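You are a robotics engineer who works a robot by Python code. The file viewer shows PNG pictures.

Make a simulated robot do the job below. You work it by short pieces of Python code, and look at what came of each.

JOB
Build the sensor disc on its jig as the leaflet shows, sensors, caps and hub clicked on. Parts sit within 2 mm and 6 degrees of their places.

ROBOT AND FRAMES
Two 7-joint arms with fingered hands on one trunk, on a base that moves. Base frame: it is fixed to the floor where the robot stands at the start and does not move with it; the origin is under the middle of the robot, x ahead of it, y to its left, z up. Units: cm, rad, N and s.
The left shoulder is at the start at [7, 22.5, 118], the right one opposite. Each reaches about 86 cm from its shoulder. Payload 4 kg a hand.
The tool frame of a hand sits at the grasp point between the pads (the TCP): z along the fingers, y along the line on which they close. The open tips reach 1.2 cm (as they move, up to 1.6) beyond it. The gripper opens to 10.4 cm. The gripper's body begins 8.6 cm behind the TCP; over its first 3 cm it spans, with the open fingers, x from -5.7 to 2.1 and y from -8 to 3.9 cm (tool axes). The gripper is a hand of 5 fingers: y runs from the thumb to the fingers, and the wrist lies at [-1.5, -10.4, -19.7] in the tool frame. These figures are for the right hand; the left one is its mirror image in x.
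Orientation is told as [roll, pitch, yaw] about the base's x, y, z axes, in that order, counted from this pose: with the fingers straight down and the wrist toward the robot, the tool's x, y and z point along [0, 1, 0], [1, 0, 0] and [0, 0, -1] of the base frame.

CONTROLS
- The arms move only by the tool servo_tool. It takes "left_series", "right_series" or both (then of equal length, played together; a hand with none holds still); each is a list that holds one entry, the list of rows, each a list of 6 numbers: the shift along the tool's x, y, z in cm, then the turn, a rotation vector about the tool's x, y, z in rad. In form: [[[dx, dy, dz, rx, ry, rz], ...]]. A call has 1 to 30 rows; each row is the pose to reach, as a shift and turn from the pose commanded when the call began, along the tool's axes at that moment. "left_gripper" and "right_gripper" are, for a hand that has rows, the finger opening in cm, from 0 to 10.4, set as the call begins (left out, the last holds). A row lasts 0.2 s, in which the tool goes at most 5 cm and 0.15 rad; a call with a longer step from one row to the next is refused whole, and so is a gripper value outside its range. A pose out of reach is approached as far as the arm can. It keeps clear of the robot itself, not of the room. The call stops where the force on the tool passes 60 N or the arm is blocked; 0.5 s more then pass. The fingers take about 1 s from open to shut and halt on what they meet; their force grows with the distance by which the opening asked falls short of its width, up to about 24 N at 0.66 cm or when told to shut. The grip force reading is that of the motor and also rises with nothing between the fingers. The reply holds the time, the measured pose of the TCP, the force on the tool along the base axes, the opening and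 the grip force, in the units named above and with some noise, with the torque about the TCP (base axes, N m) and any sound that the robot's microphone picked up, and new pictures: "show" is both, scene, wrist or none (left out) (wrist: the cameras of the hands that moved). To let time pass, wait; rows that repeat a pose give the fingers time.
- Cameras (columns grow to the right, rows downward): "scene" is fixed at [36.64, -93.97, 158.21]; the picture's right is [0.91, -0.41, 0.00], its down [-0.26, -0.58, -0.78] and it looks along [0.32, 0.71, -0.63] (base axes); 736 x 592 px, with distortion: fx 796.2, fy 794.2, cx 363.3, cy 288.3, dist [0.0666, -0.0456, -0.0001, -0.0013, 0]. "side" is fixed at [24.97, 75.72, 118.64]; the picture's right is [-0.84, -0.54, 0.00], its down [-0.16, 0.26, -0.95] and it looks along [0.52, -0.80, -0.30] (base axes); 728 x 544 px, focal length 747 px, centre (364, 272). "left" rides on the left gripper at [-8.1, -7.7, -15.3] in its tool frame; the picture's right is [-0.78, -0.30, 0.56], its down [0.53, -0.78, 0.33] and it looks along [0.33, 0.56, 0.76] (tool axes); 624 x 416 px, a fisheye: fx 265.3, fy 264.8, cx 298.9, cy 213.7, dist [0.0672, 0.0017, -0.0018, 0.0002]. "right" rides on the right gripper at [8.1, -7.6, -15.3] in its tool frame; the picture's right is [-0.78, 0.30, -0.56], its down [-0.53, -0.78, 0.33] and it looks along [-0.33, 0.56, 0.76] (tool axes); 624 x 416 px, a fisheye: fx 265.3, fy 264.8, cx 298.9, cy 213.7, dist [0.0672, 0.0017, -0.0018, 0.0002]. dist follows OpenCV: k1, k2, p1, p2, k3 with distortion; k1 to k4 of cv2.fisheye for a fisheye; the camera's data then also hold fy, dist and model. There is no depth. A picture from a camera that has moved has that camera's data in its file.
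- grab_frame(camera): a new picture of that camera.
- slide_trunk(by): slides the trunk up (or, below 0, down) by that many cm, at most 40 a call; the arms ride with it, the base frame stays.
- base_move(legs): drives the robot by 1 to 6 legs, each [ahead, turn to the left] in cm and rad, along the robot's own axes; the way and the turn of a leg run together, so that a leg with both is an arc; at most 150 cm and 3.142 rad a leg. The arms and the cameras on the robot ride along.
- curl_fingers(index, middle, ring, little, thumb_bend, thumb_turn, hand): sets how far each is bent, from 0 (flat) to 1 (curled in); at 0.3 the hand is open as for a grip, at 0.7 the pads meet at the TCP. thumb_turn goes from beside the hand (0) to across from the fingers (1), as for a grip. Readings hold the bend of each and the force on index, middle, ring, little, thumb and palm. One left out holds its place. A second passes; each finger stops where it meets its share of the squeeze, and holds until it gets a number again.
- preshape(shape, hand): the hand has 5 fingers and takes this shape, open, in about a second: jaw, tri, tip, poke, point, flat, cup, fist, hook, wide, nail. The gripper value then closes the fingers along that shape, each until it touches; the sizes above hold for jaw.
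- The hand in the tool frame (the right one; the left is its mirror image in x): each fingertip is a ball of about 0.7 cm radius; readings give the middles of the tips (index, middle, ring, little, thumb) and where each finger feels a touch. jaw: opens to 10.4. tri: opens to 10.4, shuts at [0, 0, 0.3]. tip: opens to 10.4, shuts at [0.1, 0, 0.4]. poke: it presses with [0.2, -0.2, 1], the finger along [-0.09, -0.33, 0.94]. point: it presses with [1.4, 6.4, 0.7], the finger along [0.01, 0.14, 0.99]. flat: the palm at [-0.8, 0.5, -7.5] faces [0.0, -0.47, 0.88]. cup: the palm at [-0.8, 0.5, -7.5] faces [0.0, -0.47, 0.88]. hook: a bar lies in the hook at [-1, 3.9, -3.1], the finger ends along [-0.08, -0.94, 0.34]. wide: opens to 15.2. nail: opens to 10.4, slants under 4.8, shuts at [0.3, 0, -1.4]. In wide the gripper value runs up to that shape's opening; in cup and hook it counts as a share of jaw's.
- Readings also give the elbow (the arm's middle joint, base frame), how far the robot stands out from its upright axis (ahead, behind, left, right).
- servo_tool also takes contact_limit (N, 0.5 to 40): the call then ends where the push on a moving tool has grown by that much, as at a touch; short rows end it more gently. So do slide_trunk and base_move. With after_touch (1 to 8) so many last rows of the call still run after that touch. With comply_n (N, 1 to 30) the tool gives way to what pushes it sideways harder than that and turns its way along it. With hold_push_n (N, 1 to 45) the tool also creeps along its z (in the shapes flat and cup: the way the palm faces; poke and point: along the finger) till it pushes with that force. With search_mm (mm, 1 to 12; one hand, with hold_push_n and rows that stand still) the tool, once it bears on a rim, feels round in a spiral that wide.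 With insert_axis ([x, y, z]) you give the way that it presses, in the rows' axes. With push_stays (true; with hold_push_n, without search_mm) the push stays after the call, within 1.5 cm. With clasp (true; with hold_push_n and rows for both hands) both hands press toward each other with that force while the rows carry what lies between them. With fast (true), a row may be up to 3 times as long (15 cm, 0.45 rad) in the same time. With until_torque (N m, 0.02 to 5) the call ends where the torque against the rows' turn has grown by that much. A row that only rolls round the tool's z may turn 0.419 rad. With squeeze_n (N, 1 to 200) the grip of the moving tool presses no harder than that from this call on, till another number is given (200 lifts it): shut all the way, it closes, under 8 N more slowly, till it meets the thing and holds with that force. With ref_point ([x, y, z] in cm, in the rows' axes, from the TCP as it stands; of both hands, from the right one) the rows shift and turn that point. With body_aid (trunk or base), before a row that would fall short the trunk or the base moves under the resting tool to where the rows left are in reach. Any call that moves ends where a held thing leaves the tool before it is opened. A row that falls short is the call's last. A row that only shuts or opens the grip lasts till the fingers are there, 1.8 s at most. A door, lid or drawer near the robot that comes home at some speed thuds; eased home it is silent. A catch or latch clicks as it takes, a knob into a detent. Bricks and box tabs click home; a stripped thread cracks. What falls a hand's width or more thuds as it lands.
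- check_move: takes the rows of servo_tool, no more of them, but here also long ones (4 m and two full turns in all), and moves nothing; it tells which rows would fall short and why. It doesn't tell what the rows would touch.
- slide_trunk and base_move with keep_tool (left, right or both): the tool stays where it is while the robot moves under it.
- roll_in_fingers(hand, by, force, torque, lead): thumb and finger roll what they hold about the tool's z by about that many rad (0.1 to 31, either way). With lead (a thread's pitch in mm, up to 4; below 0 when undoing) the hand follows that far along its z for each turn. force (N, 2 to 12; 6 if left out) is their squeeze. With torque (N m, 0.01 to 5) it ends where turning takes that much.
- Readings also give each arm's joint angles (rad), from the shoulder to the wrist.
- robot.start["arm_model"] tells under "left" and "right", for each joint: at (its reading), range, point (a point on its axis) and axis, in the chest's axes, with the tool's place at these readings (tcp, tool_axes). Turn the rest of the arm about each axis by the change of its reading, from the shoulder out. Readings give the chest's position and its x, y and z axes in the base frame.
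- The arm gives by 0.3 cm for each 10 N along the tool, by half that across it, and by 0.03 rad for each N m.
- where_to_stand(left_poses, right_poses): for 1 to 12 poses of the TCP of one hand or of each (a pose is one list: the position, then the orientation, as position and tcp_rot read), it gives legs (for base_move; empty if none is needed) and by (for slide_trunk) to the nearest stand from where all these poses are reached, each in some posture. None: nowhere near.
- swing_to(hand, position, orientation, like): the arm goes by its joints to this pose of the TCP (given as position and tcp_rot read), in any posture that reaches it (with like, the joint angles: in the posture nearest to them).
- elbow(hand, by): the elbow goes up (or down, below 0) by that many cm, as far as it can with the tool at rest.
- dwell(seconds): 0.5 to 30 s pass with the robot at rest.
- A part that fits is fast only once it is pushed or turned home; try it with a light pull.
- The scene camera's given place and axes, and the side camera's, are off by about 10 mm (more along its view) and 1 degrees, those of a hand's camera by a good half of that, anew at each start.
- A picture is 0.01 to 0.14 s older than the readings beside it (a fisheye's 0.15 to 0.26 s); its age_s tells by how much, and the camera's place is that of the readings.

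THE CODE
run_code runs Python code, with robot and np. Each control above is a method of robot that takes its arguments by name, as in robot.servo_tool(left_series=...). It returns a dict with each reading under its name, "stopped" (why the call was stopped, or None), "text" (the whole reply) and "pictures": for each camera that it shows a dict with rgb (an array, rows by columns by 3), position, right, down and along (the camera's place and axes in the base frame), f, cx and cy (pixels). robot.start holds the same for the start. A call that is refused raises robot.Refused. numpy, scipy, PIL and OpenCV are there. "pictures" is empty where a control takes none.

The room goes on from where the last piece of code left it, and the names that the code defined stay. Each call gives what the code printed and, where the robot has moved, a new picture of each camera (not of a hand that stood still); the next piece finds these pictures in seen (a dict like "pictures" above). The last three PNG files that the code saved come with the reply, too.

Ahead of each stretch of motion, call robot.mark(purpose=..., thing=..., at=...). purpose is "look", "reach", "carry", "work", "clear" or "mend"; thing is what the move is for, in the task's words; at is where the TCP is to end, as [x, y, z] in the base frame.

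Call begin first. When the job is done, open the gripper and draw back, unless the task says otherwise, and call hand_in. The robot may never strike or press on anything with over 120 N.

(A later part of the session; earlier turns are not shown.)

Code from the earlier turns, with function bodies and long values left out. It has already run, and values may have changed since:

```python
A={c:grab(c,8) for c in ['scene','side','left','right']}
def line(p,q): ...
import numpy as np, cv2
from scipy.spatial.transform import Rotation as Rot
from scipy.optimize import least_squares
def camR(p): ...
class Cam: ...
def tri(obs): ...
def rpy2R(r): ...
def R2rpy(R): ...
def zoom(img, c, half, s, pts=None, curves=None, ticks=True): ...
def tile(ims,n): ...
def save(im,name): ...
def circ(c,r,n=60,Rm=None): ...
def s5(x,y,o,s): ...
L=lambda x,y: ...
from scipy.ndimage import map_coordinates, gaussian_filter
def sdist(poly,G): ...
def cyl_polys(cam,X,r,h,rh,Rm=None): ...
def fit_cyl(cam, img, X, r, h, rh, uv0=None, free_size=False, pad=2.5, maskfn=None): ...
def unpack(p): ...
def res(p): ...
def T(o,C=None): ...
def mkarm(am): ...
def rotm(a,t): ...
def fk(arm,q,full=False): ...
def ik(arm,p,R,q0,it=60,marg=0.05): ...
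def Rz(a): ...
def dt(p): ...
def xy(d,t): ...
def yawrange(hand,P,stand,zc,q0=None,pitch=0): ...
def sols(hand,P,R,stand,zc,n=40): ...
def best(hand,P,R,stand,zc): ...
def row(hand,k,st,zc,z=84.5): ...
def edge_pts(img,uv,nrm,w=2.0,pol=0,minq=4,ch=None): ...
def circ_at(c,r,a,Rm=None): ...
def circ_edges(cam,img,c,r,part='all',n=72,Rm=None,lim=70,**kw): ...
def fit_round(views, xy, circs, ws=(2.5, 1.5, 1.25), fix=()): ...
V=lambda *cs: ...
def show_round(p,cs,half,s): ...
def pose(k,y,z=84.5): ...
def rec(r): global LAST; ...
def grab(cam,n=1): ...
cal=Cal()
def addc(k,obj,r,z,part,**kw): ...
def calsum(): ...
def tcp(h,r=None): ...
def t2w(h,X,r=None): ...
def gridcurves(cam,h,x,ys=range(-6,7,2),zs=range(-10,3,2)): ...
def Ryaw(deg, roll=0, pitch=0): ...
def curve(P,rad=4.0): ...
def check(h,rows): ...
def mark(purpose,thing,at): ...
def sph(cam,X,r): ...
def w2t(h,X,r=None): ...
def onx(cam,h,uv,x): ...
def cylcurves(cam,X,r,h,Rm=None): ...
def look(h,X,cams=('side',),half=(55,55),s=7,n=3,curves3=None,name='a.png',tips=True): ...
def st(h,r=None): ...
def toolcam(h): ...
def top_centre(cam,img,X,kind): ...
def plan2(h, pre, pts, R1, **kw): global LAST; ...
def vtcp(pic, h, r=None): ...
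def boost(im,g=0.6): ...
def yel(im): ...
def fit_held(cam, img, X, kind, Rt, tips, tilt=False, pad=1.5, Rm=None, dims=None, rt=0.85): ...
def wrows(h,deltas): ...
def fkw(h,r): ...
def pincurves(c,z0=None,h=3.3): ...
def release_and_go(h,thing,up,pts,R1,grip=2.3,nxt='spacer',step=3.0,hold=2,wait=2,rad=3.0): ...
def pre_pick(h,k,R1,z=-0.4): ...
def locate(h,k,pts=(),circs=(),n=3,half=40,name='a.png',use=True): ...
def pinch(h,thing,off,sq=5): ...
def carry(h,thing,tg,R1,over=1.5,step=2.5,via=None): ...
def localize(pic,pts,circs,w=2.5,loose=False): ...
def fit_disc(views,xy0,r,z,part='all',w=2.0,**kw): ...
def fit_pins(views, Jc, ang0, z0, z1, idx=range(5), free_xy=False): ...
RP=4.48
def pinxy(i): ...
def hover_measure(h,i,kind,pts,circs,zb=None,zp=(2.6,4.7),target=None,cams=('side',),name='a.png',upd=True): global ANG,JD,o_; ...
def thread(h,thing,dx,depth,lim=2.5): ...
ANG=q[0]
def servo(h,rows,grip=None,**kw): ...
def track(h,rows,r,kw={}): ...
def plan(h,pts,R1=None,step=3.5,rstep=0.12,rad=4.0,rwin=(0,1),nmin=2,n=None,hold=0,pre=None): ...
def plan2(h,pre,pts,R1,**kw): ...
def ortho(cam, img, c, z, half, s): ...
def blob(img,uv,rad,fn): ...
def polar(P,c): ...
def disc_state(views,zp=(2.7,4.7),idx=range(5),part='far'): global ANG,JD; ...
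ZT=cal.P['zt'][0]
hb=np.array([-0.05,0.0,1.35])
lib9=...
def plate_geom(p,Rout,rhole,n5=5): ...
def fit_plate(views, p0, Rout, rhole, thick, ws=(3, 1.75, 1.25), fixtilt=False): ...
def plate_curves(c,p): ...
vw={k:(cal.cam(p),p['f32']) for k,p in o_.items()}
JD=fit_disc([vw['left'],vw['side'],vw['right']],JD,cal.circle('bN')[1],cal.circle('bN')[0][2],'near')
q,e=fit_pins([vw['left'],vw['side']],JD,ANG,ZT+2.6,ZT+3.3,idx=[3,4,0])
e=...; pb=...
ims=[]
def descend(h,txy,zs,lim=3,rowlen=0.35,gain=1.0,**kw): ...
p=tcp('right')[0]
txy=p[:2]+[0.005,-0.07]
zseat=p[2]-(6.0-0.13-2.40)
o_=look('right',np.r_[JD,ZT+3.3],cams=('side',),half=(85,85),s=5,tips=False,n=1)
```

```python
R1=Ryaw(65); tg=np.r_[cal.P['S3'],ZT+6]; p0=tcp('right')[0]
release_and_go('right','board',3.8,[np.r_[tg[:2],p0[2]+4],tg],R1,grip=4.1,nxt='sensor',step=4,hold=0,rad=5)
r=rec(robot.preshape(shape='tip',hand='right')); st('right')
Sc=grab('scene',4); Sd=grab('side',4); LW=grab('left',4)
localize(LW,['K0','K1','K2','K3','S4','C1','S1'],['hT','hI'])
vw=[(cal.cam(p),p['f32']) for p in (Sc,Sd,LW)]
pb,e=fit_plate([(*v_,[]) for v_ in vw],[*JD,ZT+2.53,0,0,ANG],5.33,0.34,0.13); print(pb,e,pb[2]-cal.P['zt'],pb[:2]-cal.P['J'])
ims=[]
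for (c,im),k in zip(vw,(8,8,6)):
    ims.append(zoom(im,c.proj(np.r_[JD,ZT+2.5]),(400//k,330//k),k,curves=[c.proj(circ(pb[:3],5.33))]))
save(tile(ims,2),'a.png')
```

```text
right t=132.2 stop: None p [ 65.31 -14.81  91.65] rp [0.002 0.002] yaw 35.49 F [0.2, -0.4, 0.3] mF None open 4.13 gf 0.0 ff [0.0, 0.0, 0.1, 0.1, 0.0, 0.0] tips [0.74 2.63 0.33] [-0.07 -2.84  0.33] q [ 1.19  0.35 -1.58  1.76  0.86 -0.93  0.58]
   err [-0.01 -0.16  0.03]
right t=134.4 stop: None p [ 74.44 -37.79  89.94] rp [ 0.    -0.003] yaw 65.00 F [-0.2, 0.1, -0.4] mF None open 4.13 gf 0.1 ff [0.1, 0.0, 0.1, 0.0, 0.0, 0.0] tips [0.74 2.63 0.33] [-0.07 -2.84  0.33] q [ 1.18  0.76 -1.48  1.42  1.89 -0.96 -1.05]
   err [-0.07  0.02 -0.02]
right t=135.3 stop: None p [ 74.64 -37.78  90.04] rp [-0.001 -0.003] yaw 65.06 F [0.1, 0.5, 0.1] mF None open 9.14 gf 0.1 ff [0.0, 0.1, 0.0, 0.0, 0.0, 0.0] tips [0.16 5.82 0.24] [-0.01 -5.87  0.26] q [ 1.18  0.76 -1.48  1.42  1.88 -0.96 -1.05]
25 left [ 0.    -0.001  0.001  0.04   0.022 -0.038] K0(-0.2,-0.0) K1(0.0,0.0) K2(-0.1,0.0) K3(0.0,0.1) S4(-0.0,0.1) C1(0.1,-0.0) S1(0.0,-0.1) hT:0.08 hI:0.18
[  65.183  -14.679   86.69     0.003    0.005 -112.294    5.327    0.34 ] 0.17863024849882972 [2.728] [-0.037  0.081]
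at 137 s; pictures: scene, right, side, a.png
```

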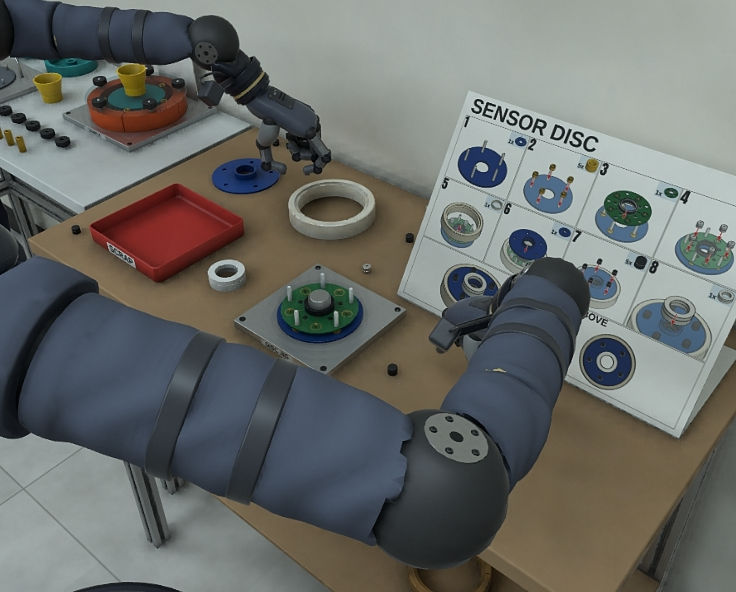

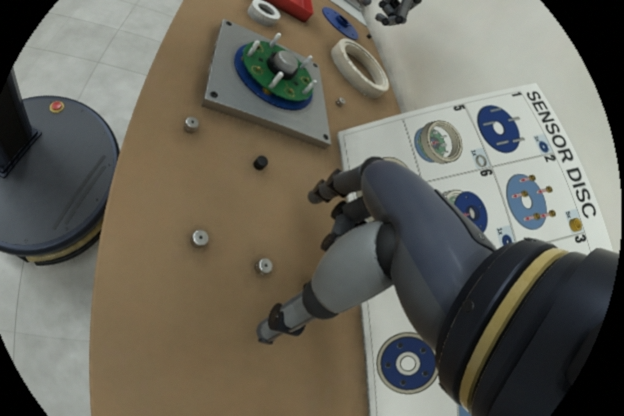

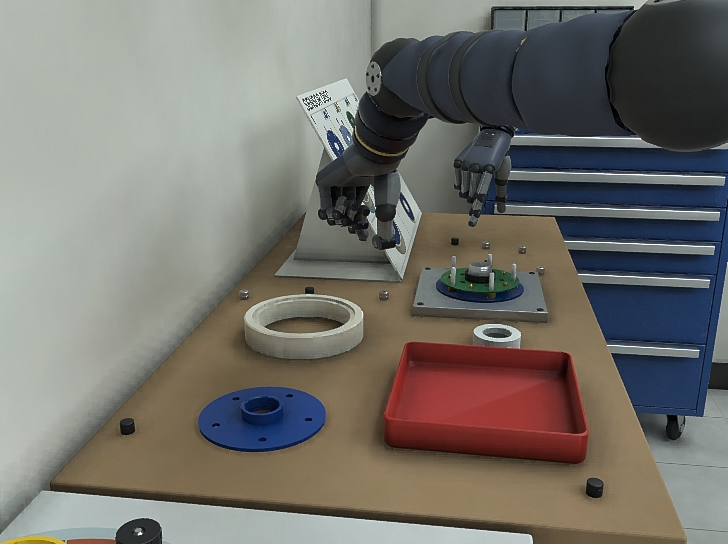

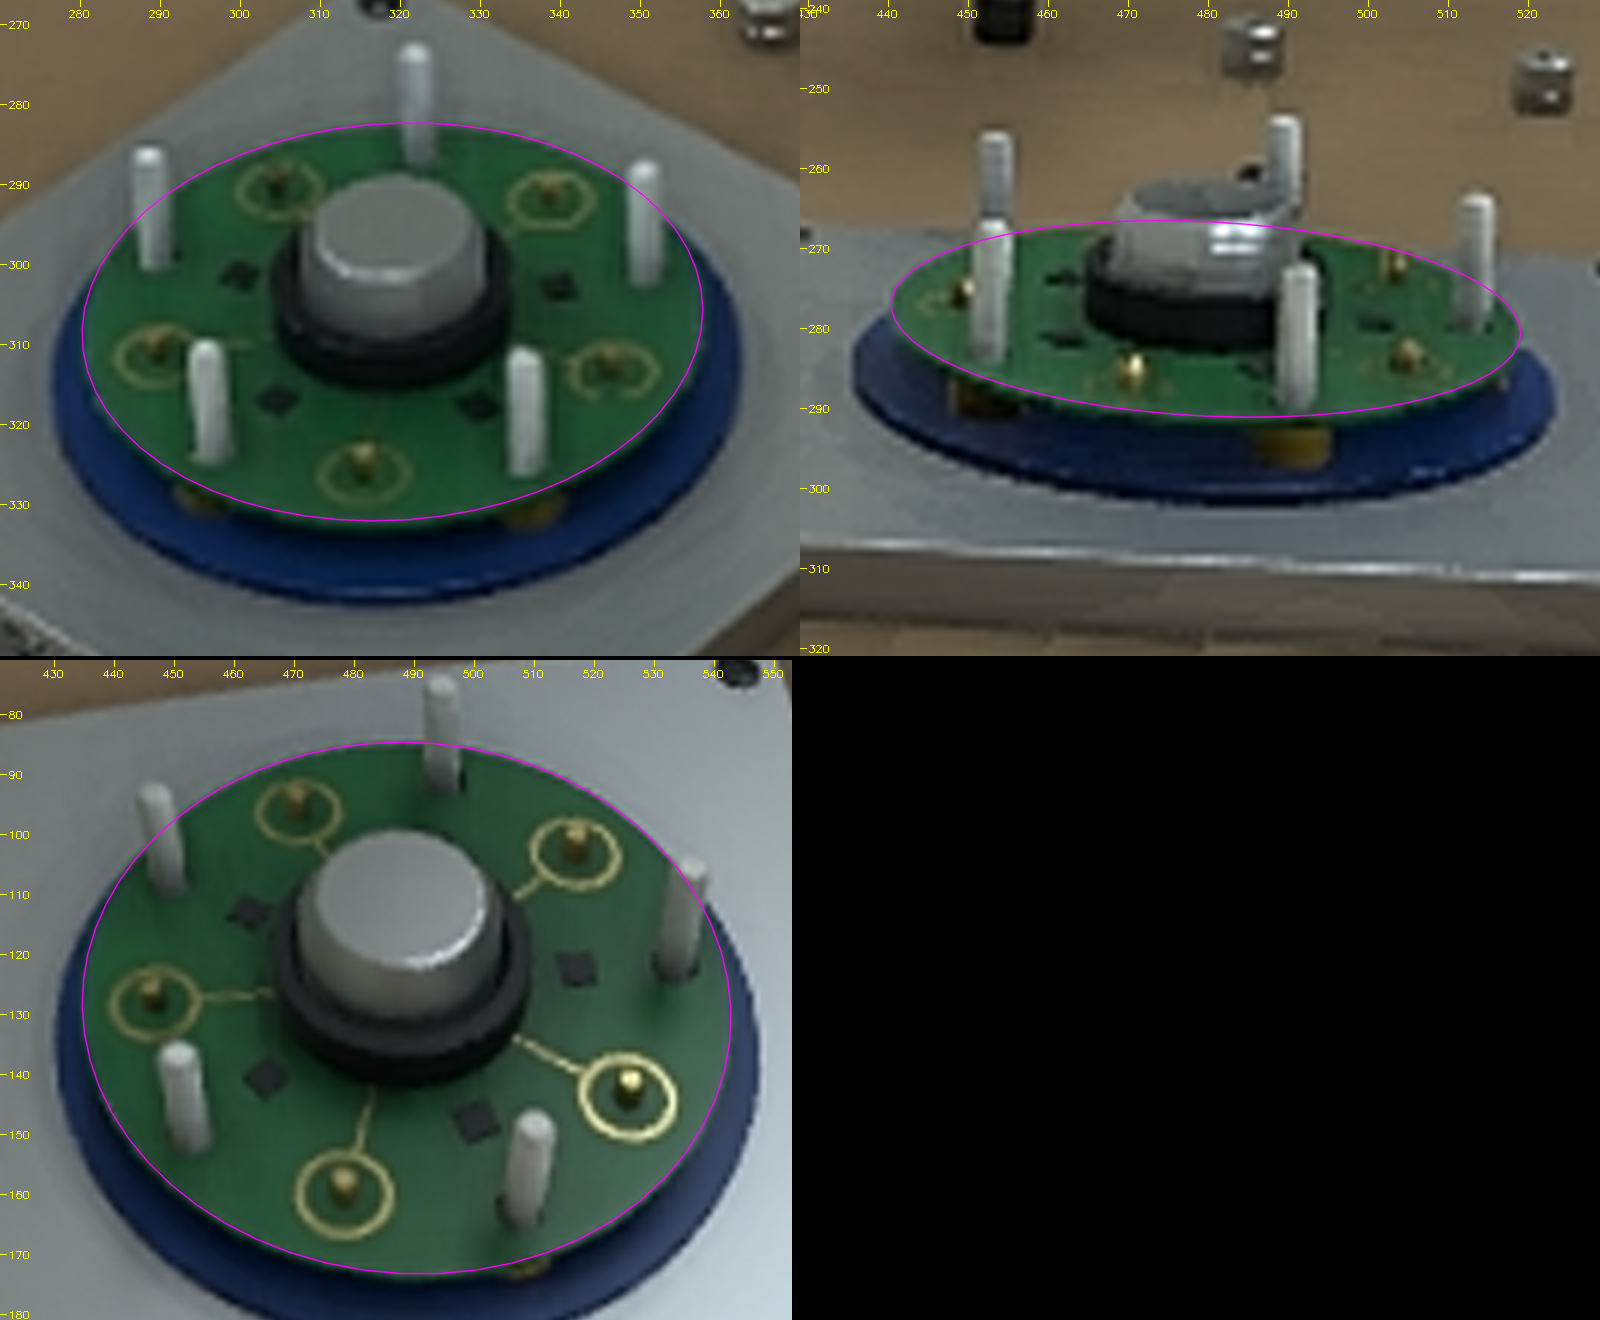

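```python
lib10=r'''
def ridge_pts(img,uv,nrm,w,ch=(1,0.3,-0.6),minq=8):
    s=np.arange(-w-2,w+2.01,0.25); P=uv[:,None,:]+s[None,:,None]*nrm[:,None,:]
    V=map_coordinates(img@np.array(ch,float),[P[...,1],P[...,0]],order=1,mode='nearest')
    g=V[:,8:-8]-np.maximum(V[:,:-16],V[:,16:]); sm=s[8:-8]; g2=V[:,8:-8]-(V[:,:-16]+V[:,16:])/2; out=[];ok=[]
    for i in range(len(uv)):
        j=np.argmax(g[i]); good=(0<j<len(sm)-1) and g[i,j]>minq
        lo=max(j-4,0);hi=min(j+5,len(sm)); ww=np.maximum(g2[i,lo:hi]-0.5*g2[i,j],0)+1e-9; x=(sm[lo:hi]*ww).sum()/ww.sum()
        out.append(uv[i]+x*nrm[i]); ok.append(good)
    return np.array(out),np.array(ok)
def stud(p,i):
    # p: x y z rx ry ang Rs rring ; stud i lies 36 deg after pin i
    Q=Rot.from_rotvec([p[3],p[4],0]).as_matrix(); a=p[5]+(i+0.5)*2*np.pi/5
    return p[:3]+Q@[p[6]*np.cos(a),p[6]*np.sin(a),0],Q
def fit_rings(views,p0,free,ws=(2.5,1.5),rim=True):
    p=np.array(p0,float); a=np.linspace(0,2*np.pi,28,endpoint=False); free=list(free)
    for w in ws:
        E=[];E2=[]
        for c,im,ids in views:
            for i in ids:
                C,Q=stud(p,i); uv=c.proj(circ_at(C,p[7],a,Q)); t=c.proj(circ_at(C,p[7],a+.01,Q))-uv; t/=np.linalg.norm(t,axis=1,keepdims=True); n=np.c_[t[:,1],-t[:,0]]
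                e,k=ridge_pts(im,uv,n,w); E.append((c,i,a[k],e[k],n[k]))
            if rim: E2.append((c,*circ_edges(c,im,p[:3],RG,'far',n=90,Rm=stud(p,0)[1],lim=100,w=w,minq=8,ch=(-1,2,-1),pol=-1)))
        def res(x):
            q=p.copy(); q[free]=x; r=[]
            for c,i,aa,e,n in E:
                C,Q=stud(q,i); r.append(((c.proj(circ_at(C,q[7],aa,Q))-e)*n).sum(1))
            for c,aa,e,n in E2: r.append(((c.proj(circ_at(q[:3],RG,aa,stud(q,0)[1]))-e)*n).sum(1)*0.5)
            return np.concatenate(r+[(x-np.array(p0)[free])*0.5])
        o=least_squares(res,p[free],loss='cauchy',f_scale=0.3); p[free]=o.x
    return p,np.median(np.abs(o.fun)),[len(x[2]) for x in E]
'''
open('lib10.py','w').write(lib10); exec(lib10); RG=5.33
ZT=cal.P['zt'][0]
BP,e,ns=fit_rings([(*vw[0],range(5)),(*vw[2],range(5)),(*vw[1],[])],[*pb[:3],0,0,ANG,4.09,0.72],range(8)); print(BP,e,ns,BP[2]-ZT,np.degrees(BP[5]))
# stud tips
c=vw[2][0]; ims=[]
for (c,im),k in zip(vw,(16,16,12)):
    for i in (3,4): 
        C,Q=stud(BP,i); ims.append(zoom(boost(im,.7),c.proj(C),240//k,k,curves=[c.proj(circ(C,BP[7]))]+cylcurves(c,C,0.17,0.45)))
save(tile(ims,3),'a.png')
```

```text
[ 65.181 -14.701  86.641   0.002  -0.001  -2.7     4.1     0.69 ] 0.07100292961641617 [27, 26, 28, 24, 25, 26, 27, 23, 28, 28] 2.679000893305158 -154.72356729549105
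at 137 s; pictures: a.png
```

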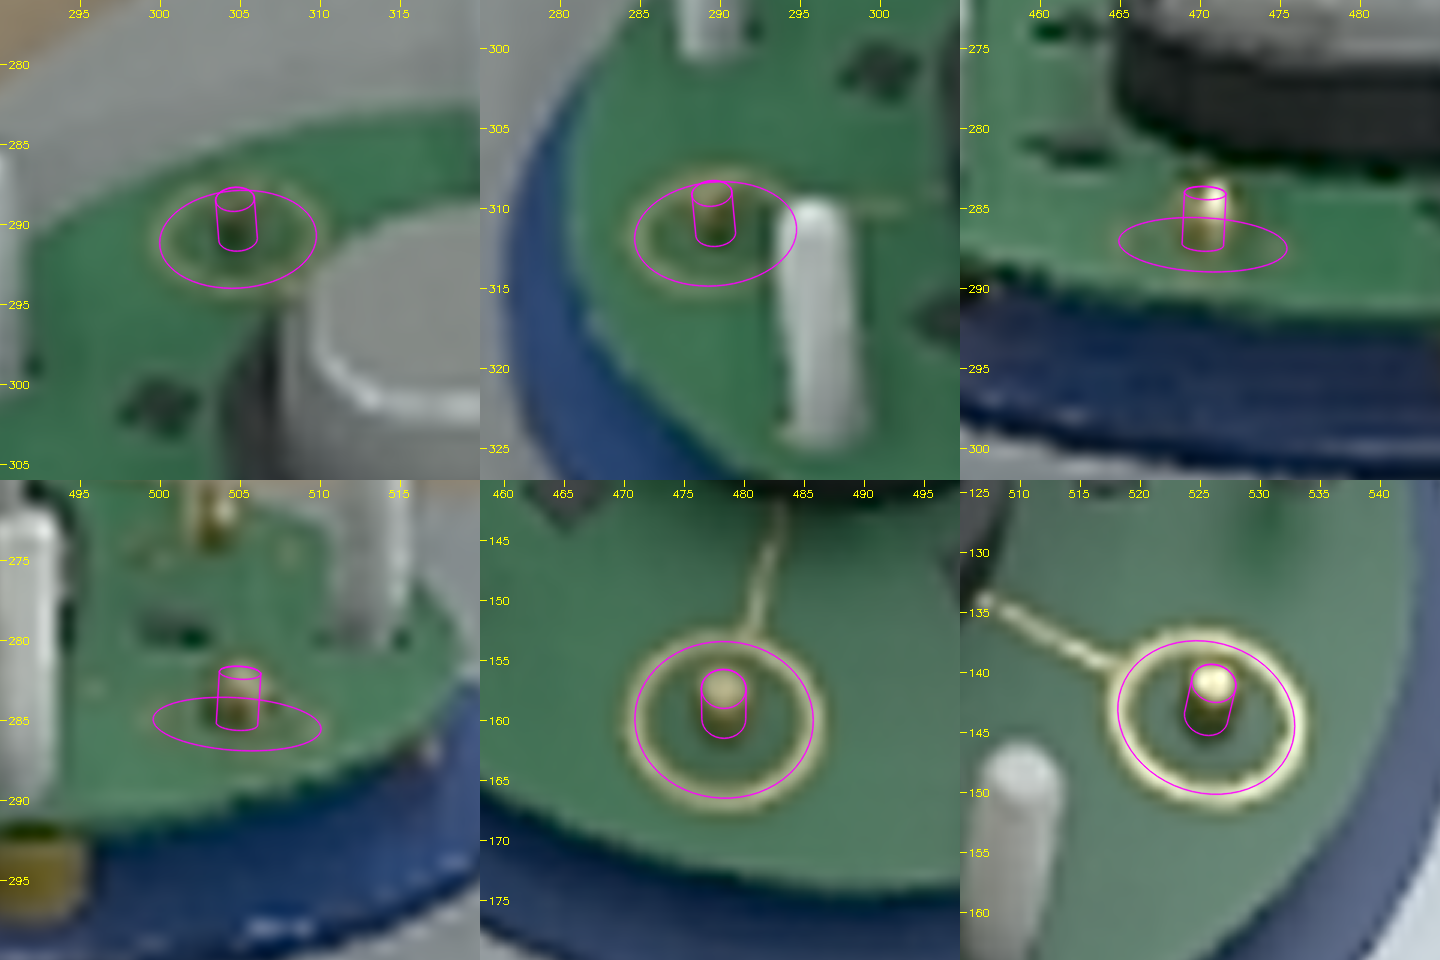

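```python
PINCH={'right':np.array([0.08,-0.05,0]),'left':np.array([-0.08,-0.05,0])}
R1=Ryaw(65); tg=pre_pick('right','S3',R1,z=1.55)
mark('reach','sensor',tg); r=servo('right',plan('right',[tg],R1,step=1.1,hold=2),grip=2.3)
def locate(h,k,pts=(),circs=(),n=3,half=40,name='a.png',use=True):
    p=grab(h,n); v=cal.addview(p); cal.measure(v,pts,circs,w=2.5)
    c=cal.cam(p); tp=np.array(LAST[h+'_fingertips'])[[0,4]]; hh=DIM[k[0]][1]
    X,Q,e=fit_held(c,p['f32'],cal.bottom(k),k[0],None,t2w(h,tp),pad=3,rt=0.95); uv=c.proj(X+[0,0,hh/2])
    if use: v['pts'][k]=uv
    cal.solve(5); cal.report(v); c=cal.cam(p); pc,Rc=vtcp(p,h)
    X=c.onz(uv,cal.mid(k)[2]); off=(X-pc)@Rc
    print(k,'in tool',off,'fit',round(e,1),'tips mid',tp.mean(0))
    Xt=X+[0,0,0.35]+Rc[:,2]*-(pc[2]-cal.P['zt'][0]-1.21)
    save(zoom(boost(p['f32'],0.7),c.proj(X),half,360//half,curves=cylcurves(c,X-[0,0,hh/2],*DIM[k[0]][:2])+[sph(c,x,0.7) for x in pc+tp@Rc.T],pts=[c.proj(Xt)]),name)
    return off
off=locate('right','S3',['S2','C1','S1','K1','K2'])
```

```text
right t=139.2 stop: None p [ 74.55 -37.68  85.69] rp [ 0.001 -0.001] yaw 65.06 F [0.1, 0.1, -0.4] mF [-0.04, 0.06, 0.33] open 2.32 gf 0.1 ff [0.0, 0.0, 0.0, 0.1, 0.0, 0.0] tips [0.09 1.39 0.26] [ 0.07 -1.77  0.22] q [ 1.1   0.72 -1.47  1.33  1.88 -0.92 -1.13]
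   err [-0.04  0.07  0.18]
26 right [ 0.    -0.     0.     0.016 -0.029  0.011] S2(-0.1,0.1) C1(-0.0,0.1) S1(0.0,-0.1) K1(-0.1,-0.0) K2(0.3,0.1) S3(0.2,-0.1) 
S3 in tool [ 0.086 -0.111  1.219] fit 11.1 tips mid [ 0.08 -0.19  0.24]
at 139 s; pictures: scene, right, side, a.png
```

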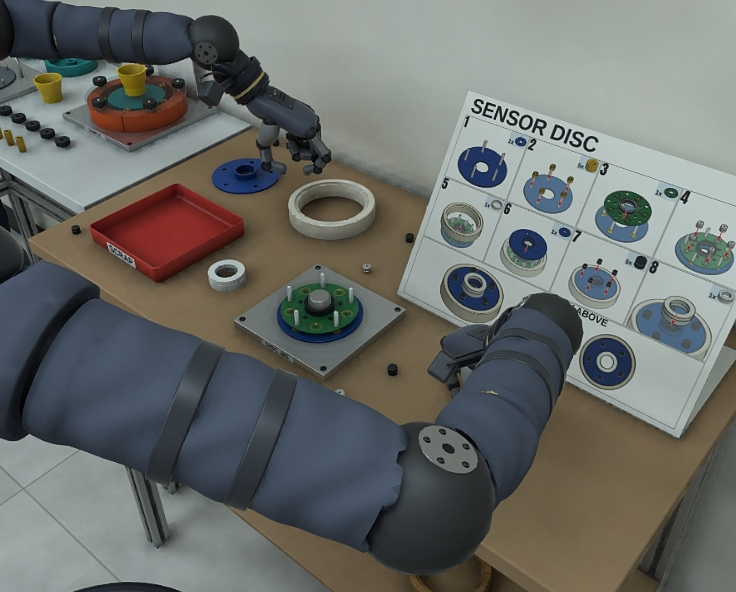

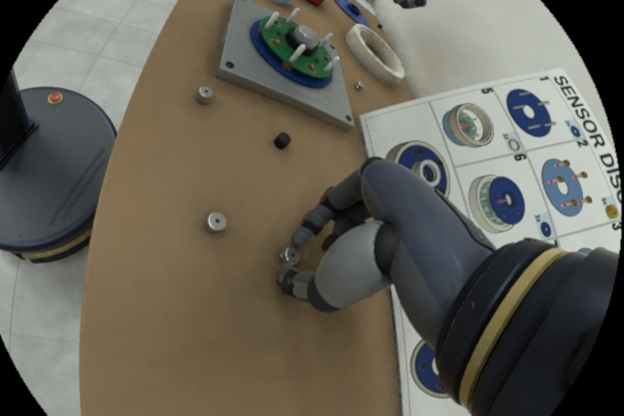

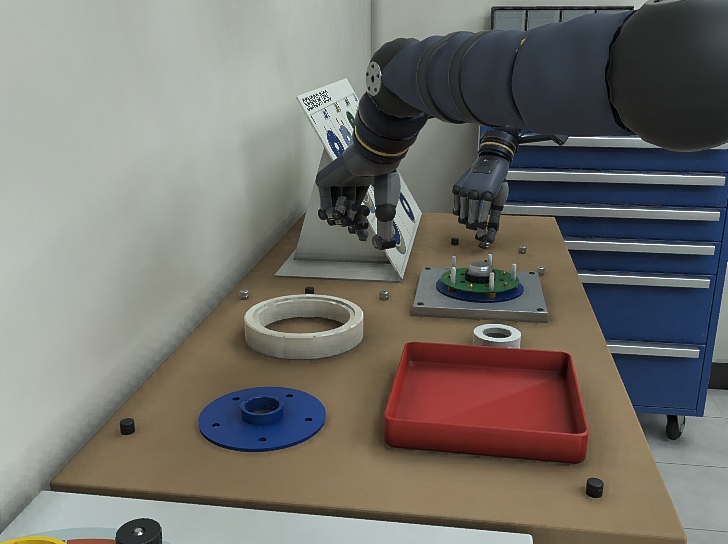

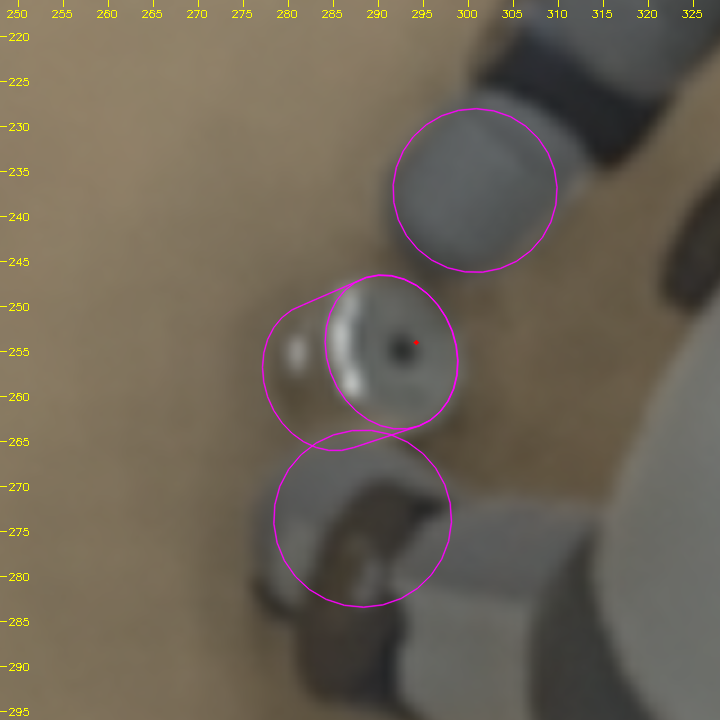

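```python
def dot(img,uv,rad=2.6):
    u=np.array(uv,float); L=img.mean(-1)
    for i in range(5):
        gx,gy=np.meshgrid(np.arange(int(u[0])-6,int(u[0])+8),np.arange(int(u[1])-6,int(u[1])+8)); d=np.hypot(gx-u[0],gy-u[1]); I=L[gy,gx]
        bg=np.median(I[(d>rad)&(d<rad+1.2)]); w=np.clip(bg-I-0.15*(bg-I[d<rad].min()),0,None)*np.clip(rad+0.5-d,0,1)
        u=np.array([(w*gx).sum(),(w*gy).sum()])/w.sum()
    return u
pS=cal.views[-1]['pic']; c=cal.cam(pS); cs=cal.cam(A['scene'])
for k,u1,u2 in [('S3',(292.7,254.8),(462,405.5)),('S2',(217,221),(420.8,426.5))]:
    a=dot(pS['f32'],u1); b=dot(A['scene']['f32'],u2,2.0); X=tri([(c,a),(cs,b)]); print(k,a,b,X,X[2]-ZT,cal.P[k],c.proj(X)-a)
r=pinch('right','sensor',np.array([0.08,-0.10]),sq=10)
G_=grab('right',3); save(zoom(boost(G_['f32'],.7),(292,255),40,9),'a.png')
```

```text
S3 [292.638 254.779] [462.413 405.321] [ 74.609 -37.696  84.885] 0.9220899661447106 [ 74.497 -37.804] [-0.048 -0.024]
S2 [217.004 220.524] [420.79  426.444] [ 68.395 -38.601  84.972] 1.0095101171429093 [ 68.362 -38.652] [-0.005 -0.031]
right t=140.7 stop: None p [ 74.57 -37.68  85.2 ] rp [ 0.    -0.004] yaw 65.11 F [-0.4, -0.3, 1.5] mF [0.13, -0.25, 1.84] open 2.43 gf 0.0 ff [1.8, 0.0, 0.1, 0.0, 0.0, 0.1] tips [-0.02  1.77  0.38] [-0.03 -2.02  0.2 ] q [ 1.09  0.71 -1.46  1.32  1.88 -0.92 -1.14]
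   >> ['right_touch: [[0.33, 2.07, 1.22], -, -, -, -]']
right t=142.0 stop: None p [ 74.59 -37.68  85.21] rp [ 0.    -0.003] yaw 65.00 F [0.1, 0.2, 3.1] mF [-0.27, 0.88, 3.39] open 0.71 gf 10.2 ff [9.9, 0.0, 0.0, 0.0, 8.9, 0.0] tips [0.11 0.95 0.37] [-0.05 -1.39  0.3 ] q [ 1.09  0.72 -1.46  1.32  1.88 -0.92 -1.14]
   >> ['right_touch: [[0.23, 0.68, 0.62], -, -, -, [0.1, -0.9, 0.53]]']
at 142 s; pictures: scene, right, side, a.png
```

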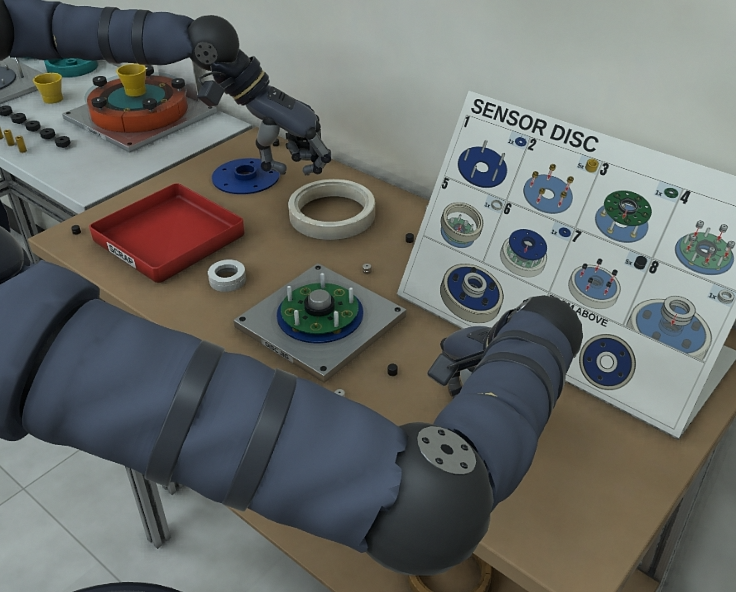

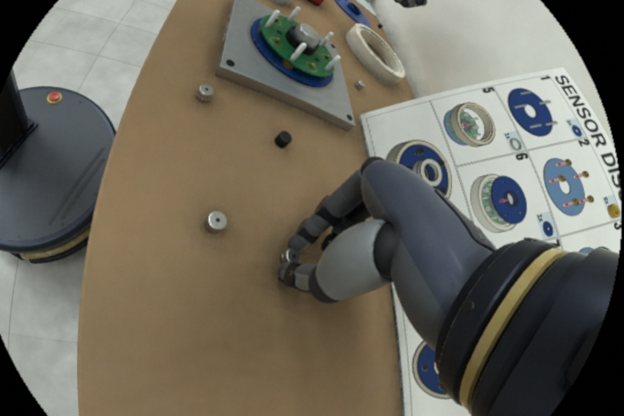

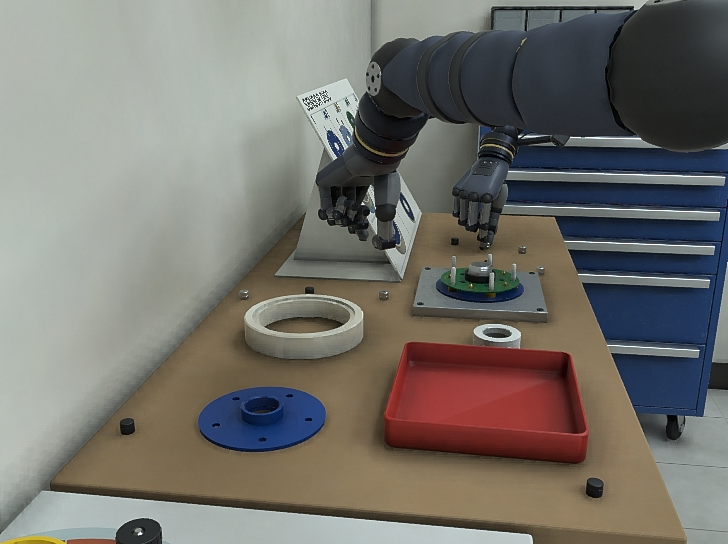

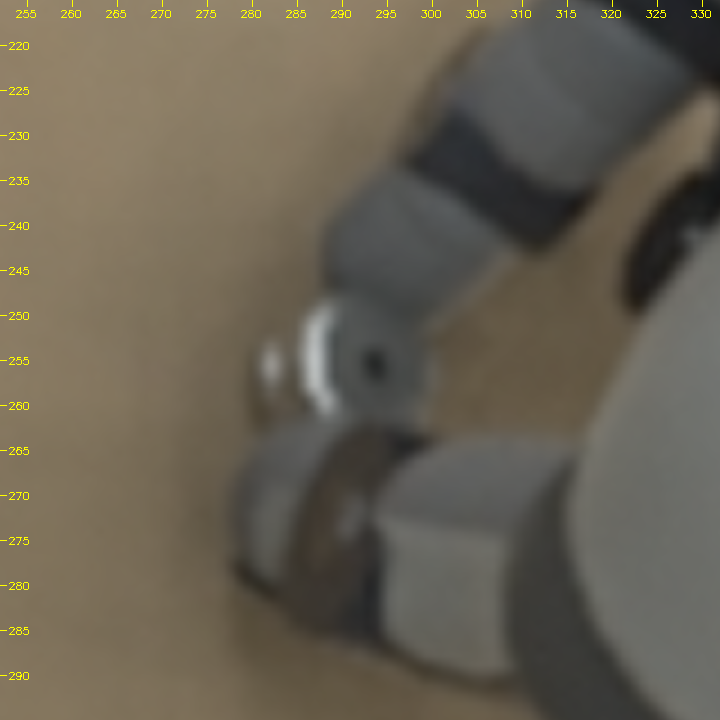

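```python
HS=1.0
def held_from_dot(pic,h,uv,ztop):
    c=cal.cam(pic,vid=-1); p,R=tcp(h); u=dot(pic['f32'],uv); o=(c.t-p)@R; d=c.ray(u)@R
    return o+d*(ztop-o[2])/d[2],u
hs,u=held_from_dot(G_,'right',(293.7,255.4),tcp('right')[0][2]-ZT-HS); print(hs,u)
def to_stud(h,i,R1,hs,gap=0.35):
    C=stud(BP,i)[0]; hb=hs+[0,0,HS]
    tg=np.r_[C[:2],ZT+5.7]-R1@hb
    p0=tcp(h)[0]; zc=tg[2]+0.7
    rows=plan2(h,[[0,0,-0.8,0,0,0],[0,0,-1.6,0,0,0]],[np.r_[p0[:2],zc],np.r_[tg[:2],zc],tg],R1,step=3.0,rad=2.5,rwin=(0.1,0.85))
    mark('carry','sensor',np.r_[tg[:2],C[2]+hb[2]]); servo(h,rows)
    txy=C[:2]-(tcp(h)[1]@hb)[:2]; z=C[2]+0.5+gap+hb[2]
    r=descend(h,txy,[z+0.7],lim=2.5,rowlen=0.5)
    if not r['stopped']:
        p=tcp(h)[0]; d=np.r_[txy-p[:2],z-p[2]]; r=servo(h,wrows(h,[np.r_[d[:2],d[2]/2],d,d,d]),contact_limit=2.5)
    return r
r=to_stud('right',1,Ryaw(65),hs)
o_={c:grab(c,3) for c in ('right','side','left')}
ims=[]
for cn,k in (('right',9),('side',14),('left',12)):
    c=cal.cam(o_[cn]); C=stud(BP,1)[0]; ims.append(zoom(boost(o_[cn]['f32'],.7),c.proj(C+[0,0,1]),320//k,k,curves=cylcurves(c,C,.19,.5)+cylcurves(c,t2w('right',hs+[0,0,HS]),.65,1.0)))
save(tile(ims,3),'a.png')
```

```text
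[ 0.08  -0.195  0.248] [293.779 255.653]
right t=145.2 stop: None p [ 67.94 -17.45  91.05] rp [ 0.001 -0.001] yaw 65.00 F [0.5, -0.2, -0.2] mF None open 0.61 gf 10.0 ff [10.2, 0.0, 0.1, 0.0, 10.2, 0.0] tips [0.16 0.86 0.46] [ 0.03 -1.34  0.33] q [ 1.24  0.39 -1.58  1.52  1.53 -0.82 -0.44]
   >> ['right_touch: [[0.16, 0.55, 0.5], -, -, -, [0.06, -0.8, 0.39]]']
   err [-0.13  0.04  0.14]
right t=146.5 stop: None p [ 68.17 -17.54  89.37] rp [ 0.001 -0.001] yaw 65.00 F [-0.5, -0.3, 0.2] mF None open 0.61 gf 10.2 ff [10.2, 0.1, 0.0, 0.0, 10.4, 0.0] tips [0.16 0.86 0.46] [ 0.03 -1.34  0.33] q [ 1.21  0.38 -1.59  1.49  1.53 -0.8  -0.48]
   >> ['right_touch: [[0.15, 0.48, 0.33], -, -, -, [0.15, -0.81, 0.48]]']
   err [-0.01 -0.01  0.04]
   off line [ 0.1  -0.05]
right t=147.6 stop: None p [ 68.13 -17.5   88.8 ] rp [ 0.    -0.001] yaw 65.00 F [0.1, 0.2, 0.1] mF [0.23, 0.03, -0.21] open 0.59 gf 10.0 ff [9.1, 0.0, 0.0, 0.0, 9.2, 0.0] tips [0.18 0.9  0.44] [ 0.34 -1.26  0.32] q [ 1.2   0.38 -1.59  1.48  1.52 -0.79 -0.48]
   >> ['right_touch: [[0.11, 0.53, 0.54], -, -, -, [0.19, -0.74, 0.42]]']
   err [ 0.05 -0.02  0.1 ]
at 148 s; pictures: scene, right, side, a.png
```

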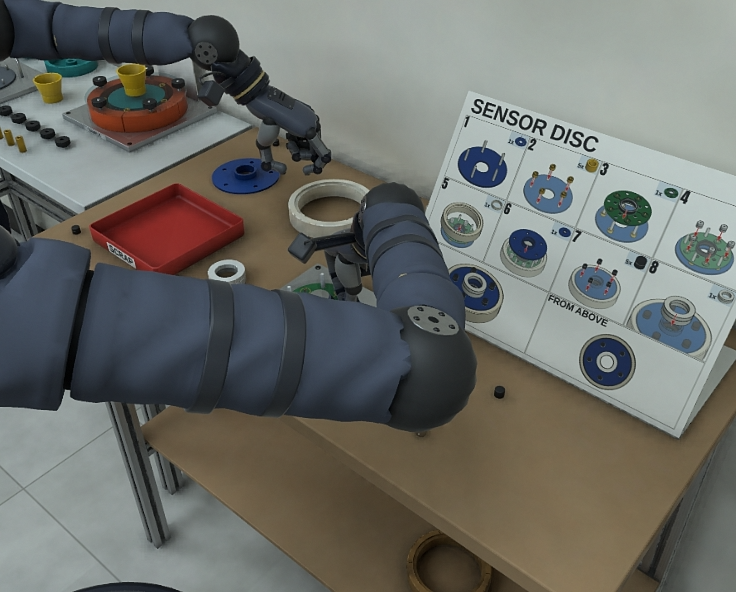

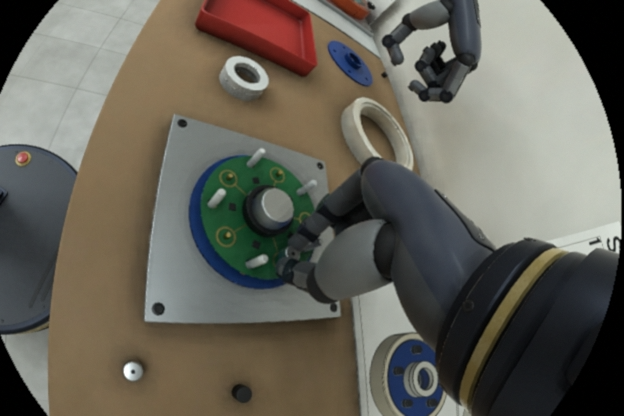

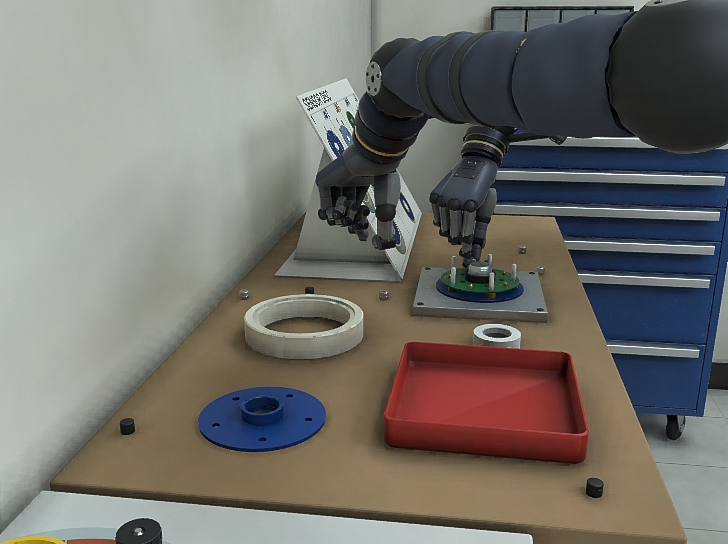

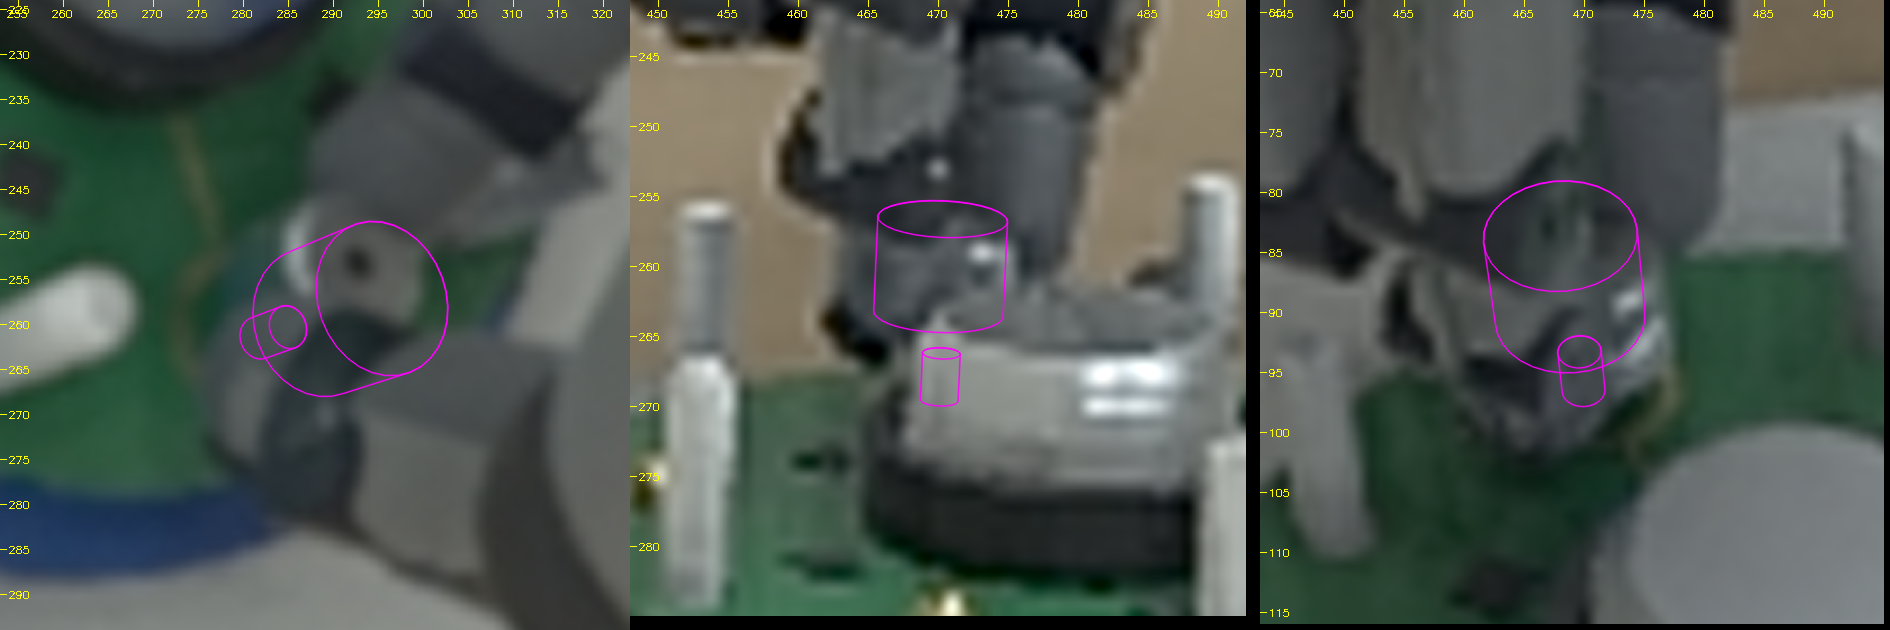

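```python
localize(o_['right'],['K0','K1','K3','C1'],['hT','hI']); localize(o_['left'],['K0','K1','K3','S4'],['hT','hI'])
vw={k:(cal.cam(p),p['f32']) for k,p in o_.items()}; ZT=cal.P['zt'][0]; BP[2]=ZT+2.68; BP[3:5]=0
b1,e,ns=fit_rings([(*vw['right'],[0,3,4])],BP,[0,1,5]); print(b1[:2],np.degrees(b1[5]),e,ns)
b2,e,ns=fit_rings([(*vw['left'],[0,2,3,4])],BP,[0,1,5]); print(b2[:2],np.degrees(b2[5]),e,ns)
c=vw['right'][0]; u=dot(vw['right'][1],(292.7,253.2)); pc,Rc=vtcp(o_['right'],'right'); print(u,pc)
ims=[]
for dz in (0.25,0.4):
    X=c.onz(u,pc[2]-dz); print(dz,X,'tool',(X-pc)@Rc,'move',stud(b1,1)[0][:2]-X[:2],stud(b2,1)[0][:2]-X[:2],'gap',X[2]-1-BP[2]-.5)
    for cn,k in (('right',14),('side',20),('left',20)):
        cc,im=vw[cn]; ims.append(zoom(boost(im,.7),cc.proj(X-[0,0,.5]),300//k,k,curves=cylcurves(cc,X-[0,0,1],.65,1.0)))
ims+=[zoom(boost(vw[cn][1],.7),vw[cn][0].proj(X-[0,0,.5]),300//k,k) for cn,k in (('right',14),('side',20),('left',20))]
save(tile(ims,3),'a.png')
```

```text
27 right [-0.001 -0.002  0.     0.091  0.026 -0.028] K0(-0.1,0.1) K1(0.0,-0.1) K3(0.2,-0.0) C1(0.3,-0.2) hT:0.09 hI:0.23
28 left [ 0.001 -0.001  0.001  0.03   0.012 -0.035] K0(-0.2,-0.0) K1(0.0,-0.0) K3(0.0,0.1) S4(-0.0,0.0) hT:0.07 hI:0.26
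[ 65.165 -14.703] -154.75949195177694 0.07324705035504378 [28, 28, 24]
[ 65.168 -14.721] -154.75293717917558 0.06783832287590252 [27, 21, 28, 28]
[292.662 253.196] [ 68.227 -17.475  88.777]
0.25 [ 67.835 -17.535  88.527] tool [ 0.392 -0.062  0.249] move [ 0.138 -0.154] [ 0.142 -0.172] gap 0.3820666514452853
0.4 [ 67.91  -17.456  88.377] tool [0.318 0.018 0.399] move [ 0.064 -0.234] [ 0.068 -0.252] gap 0.2320666514452796
at 148 s; pictures: a.png
```

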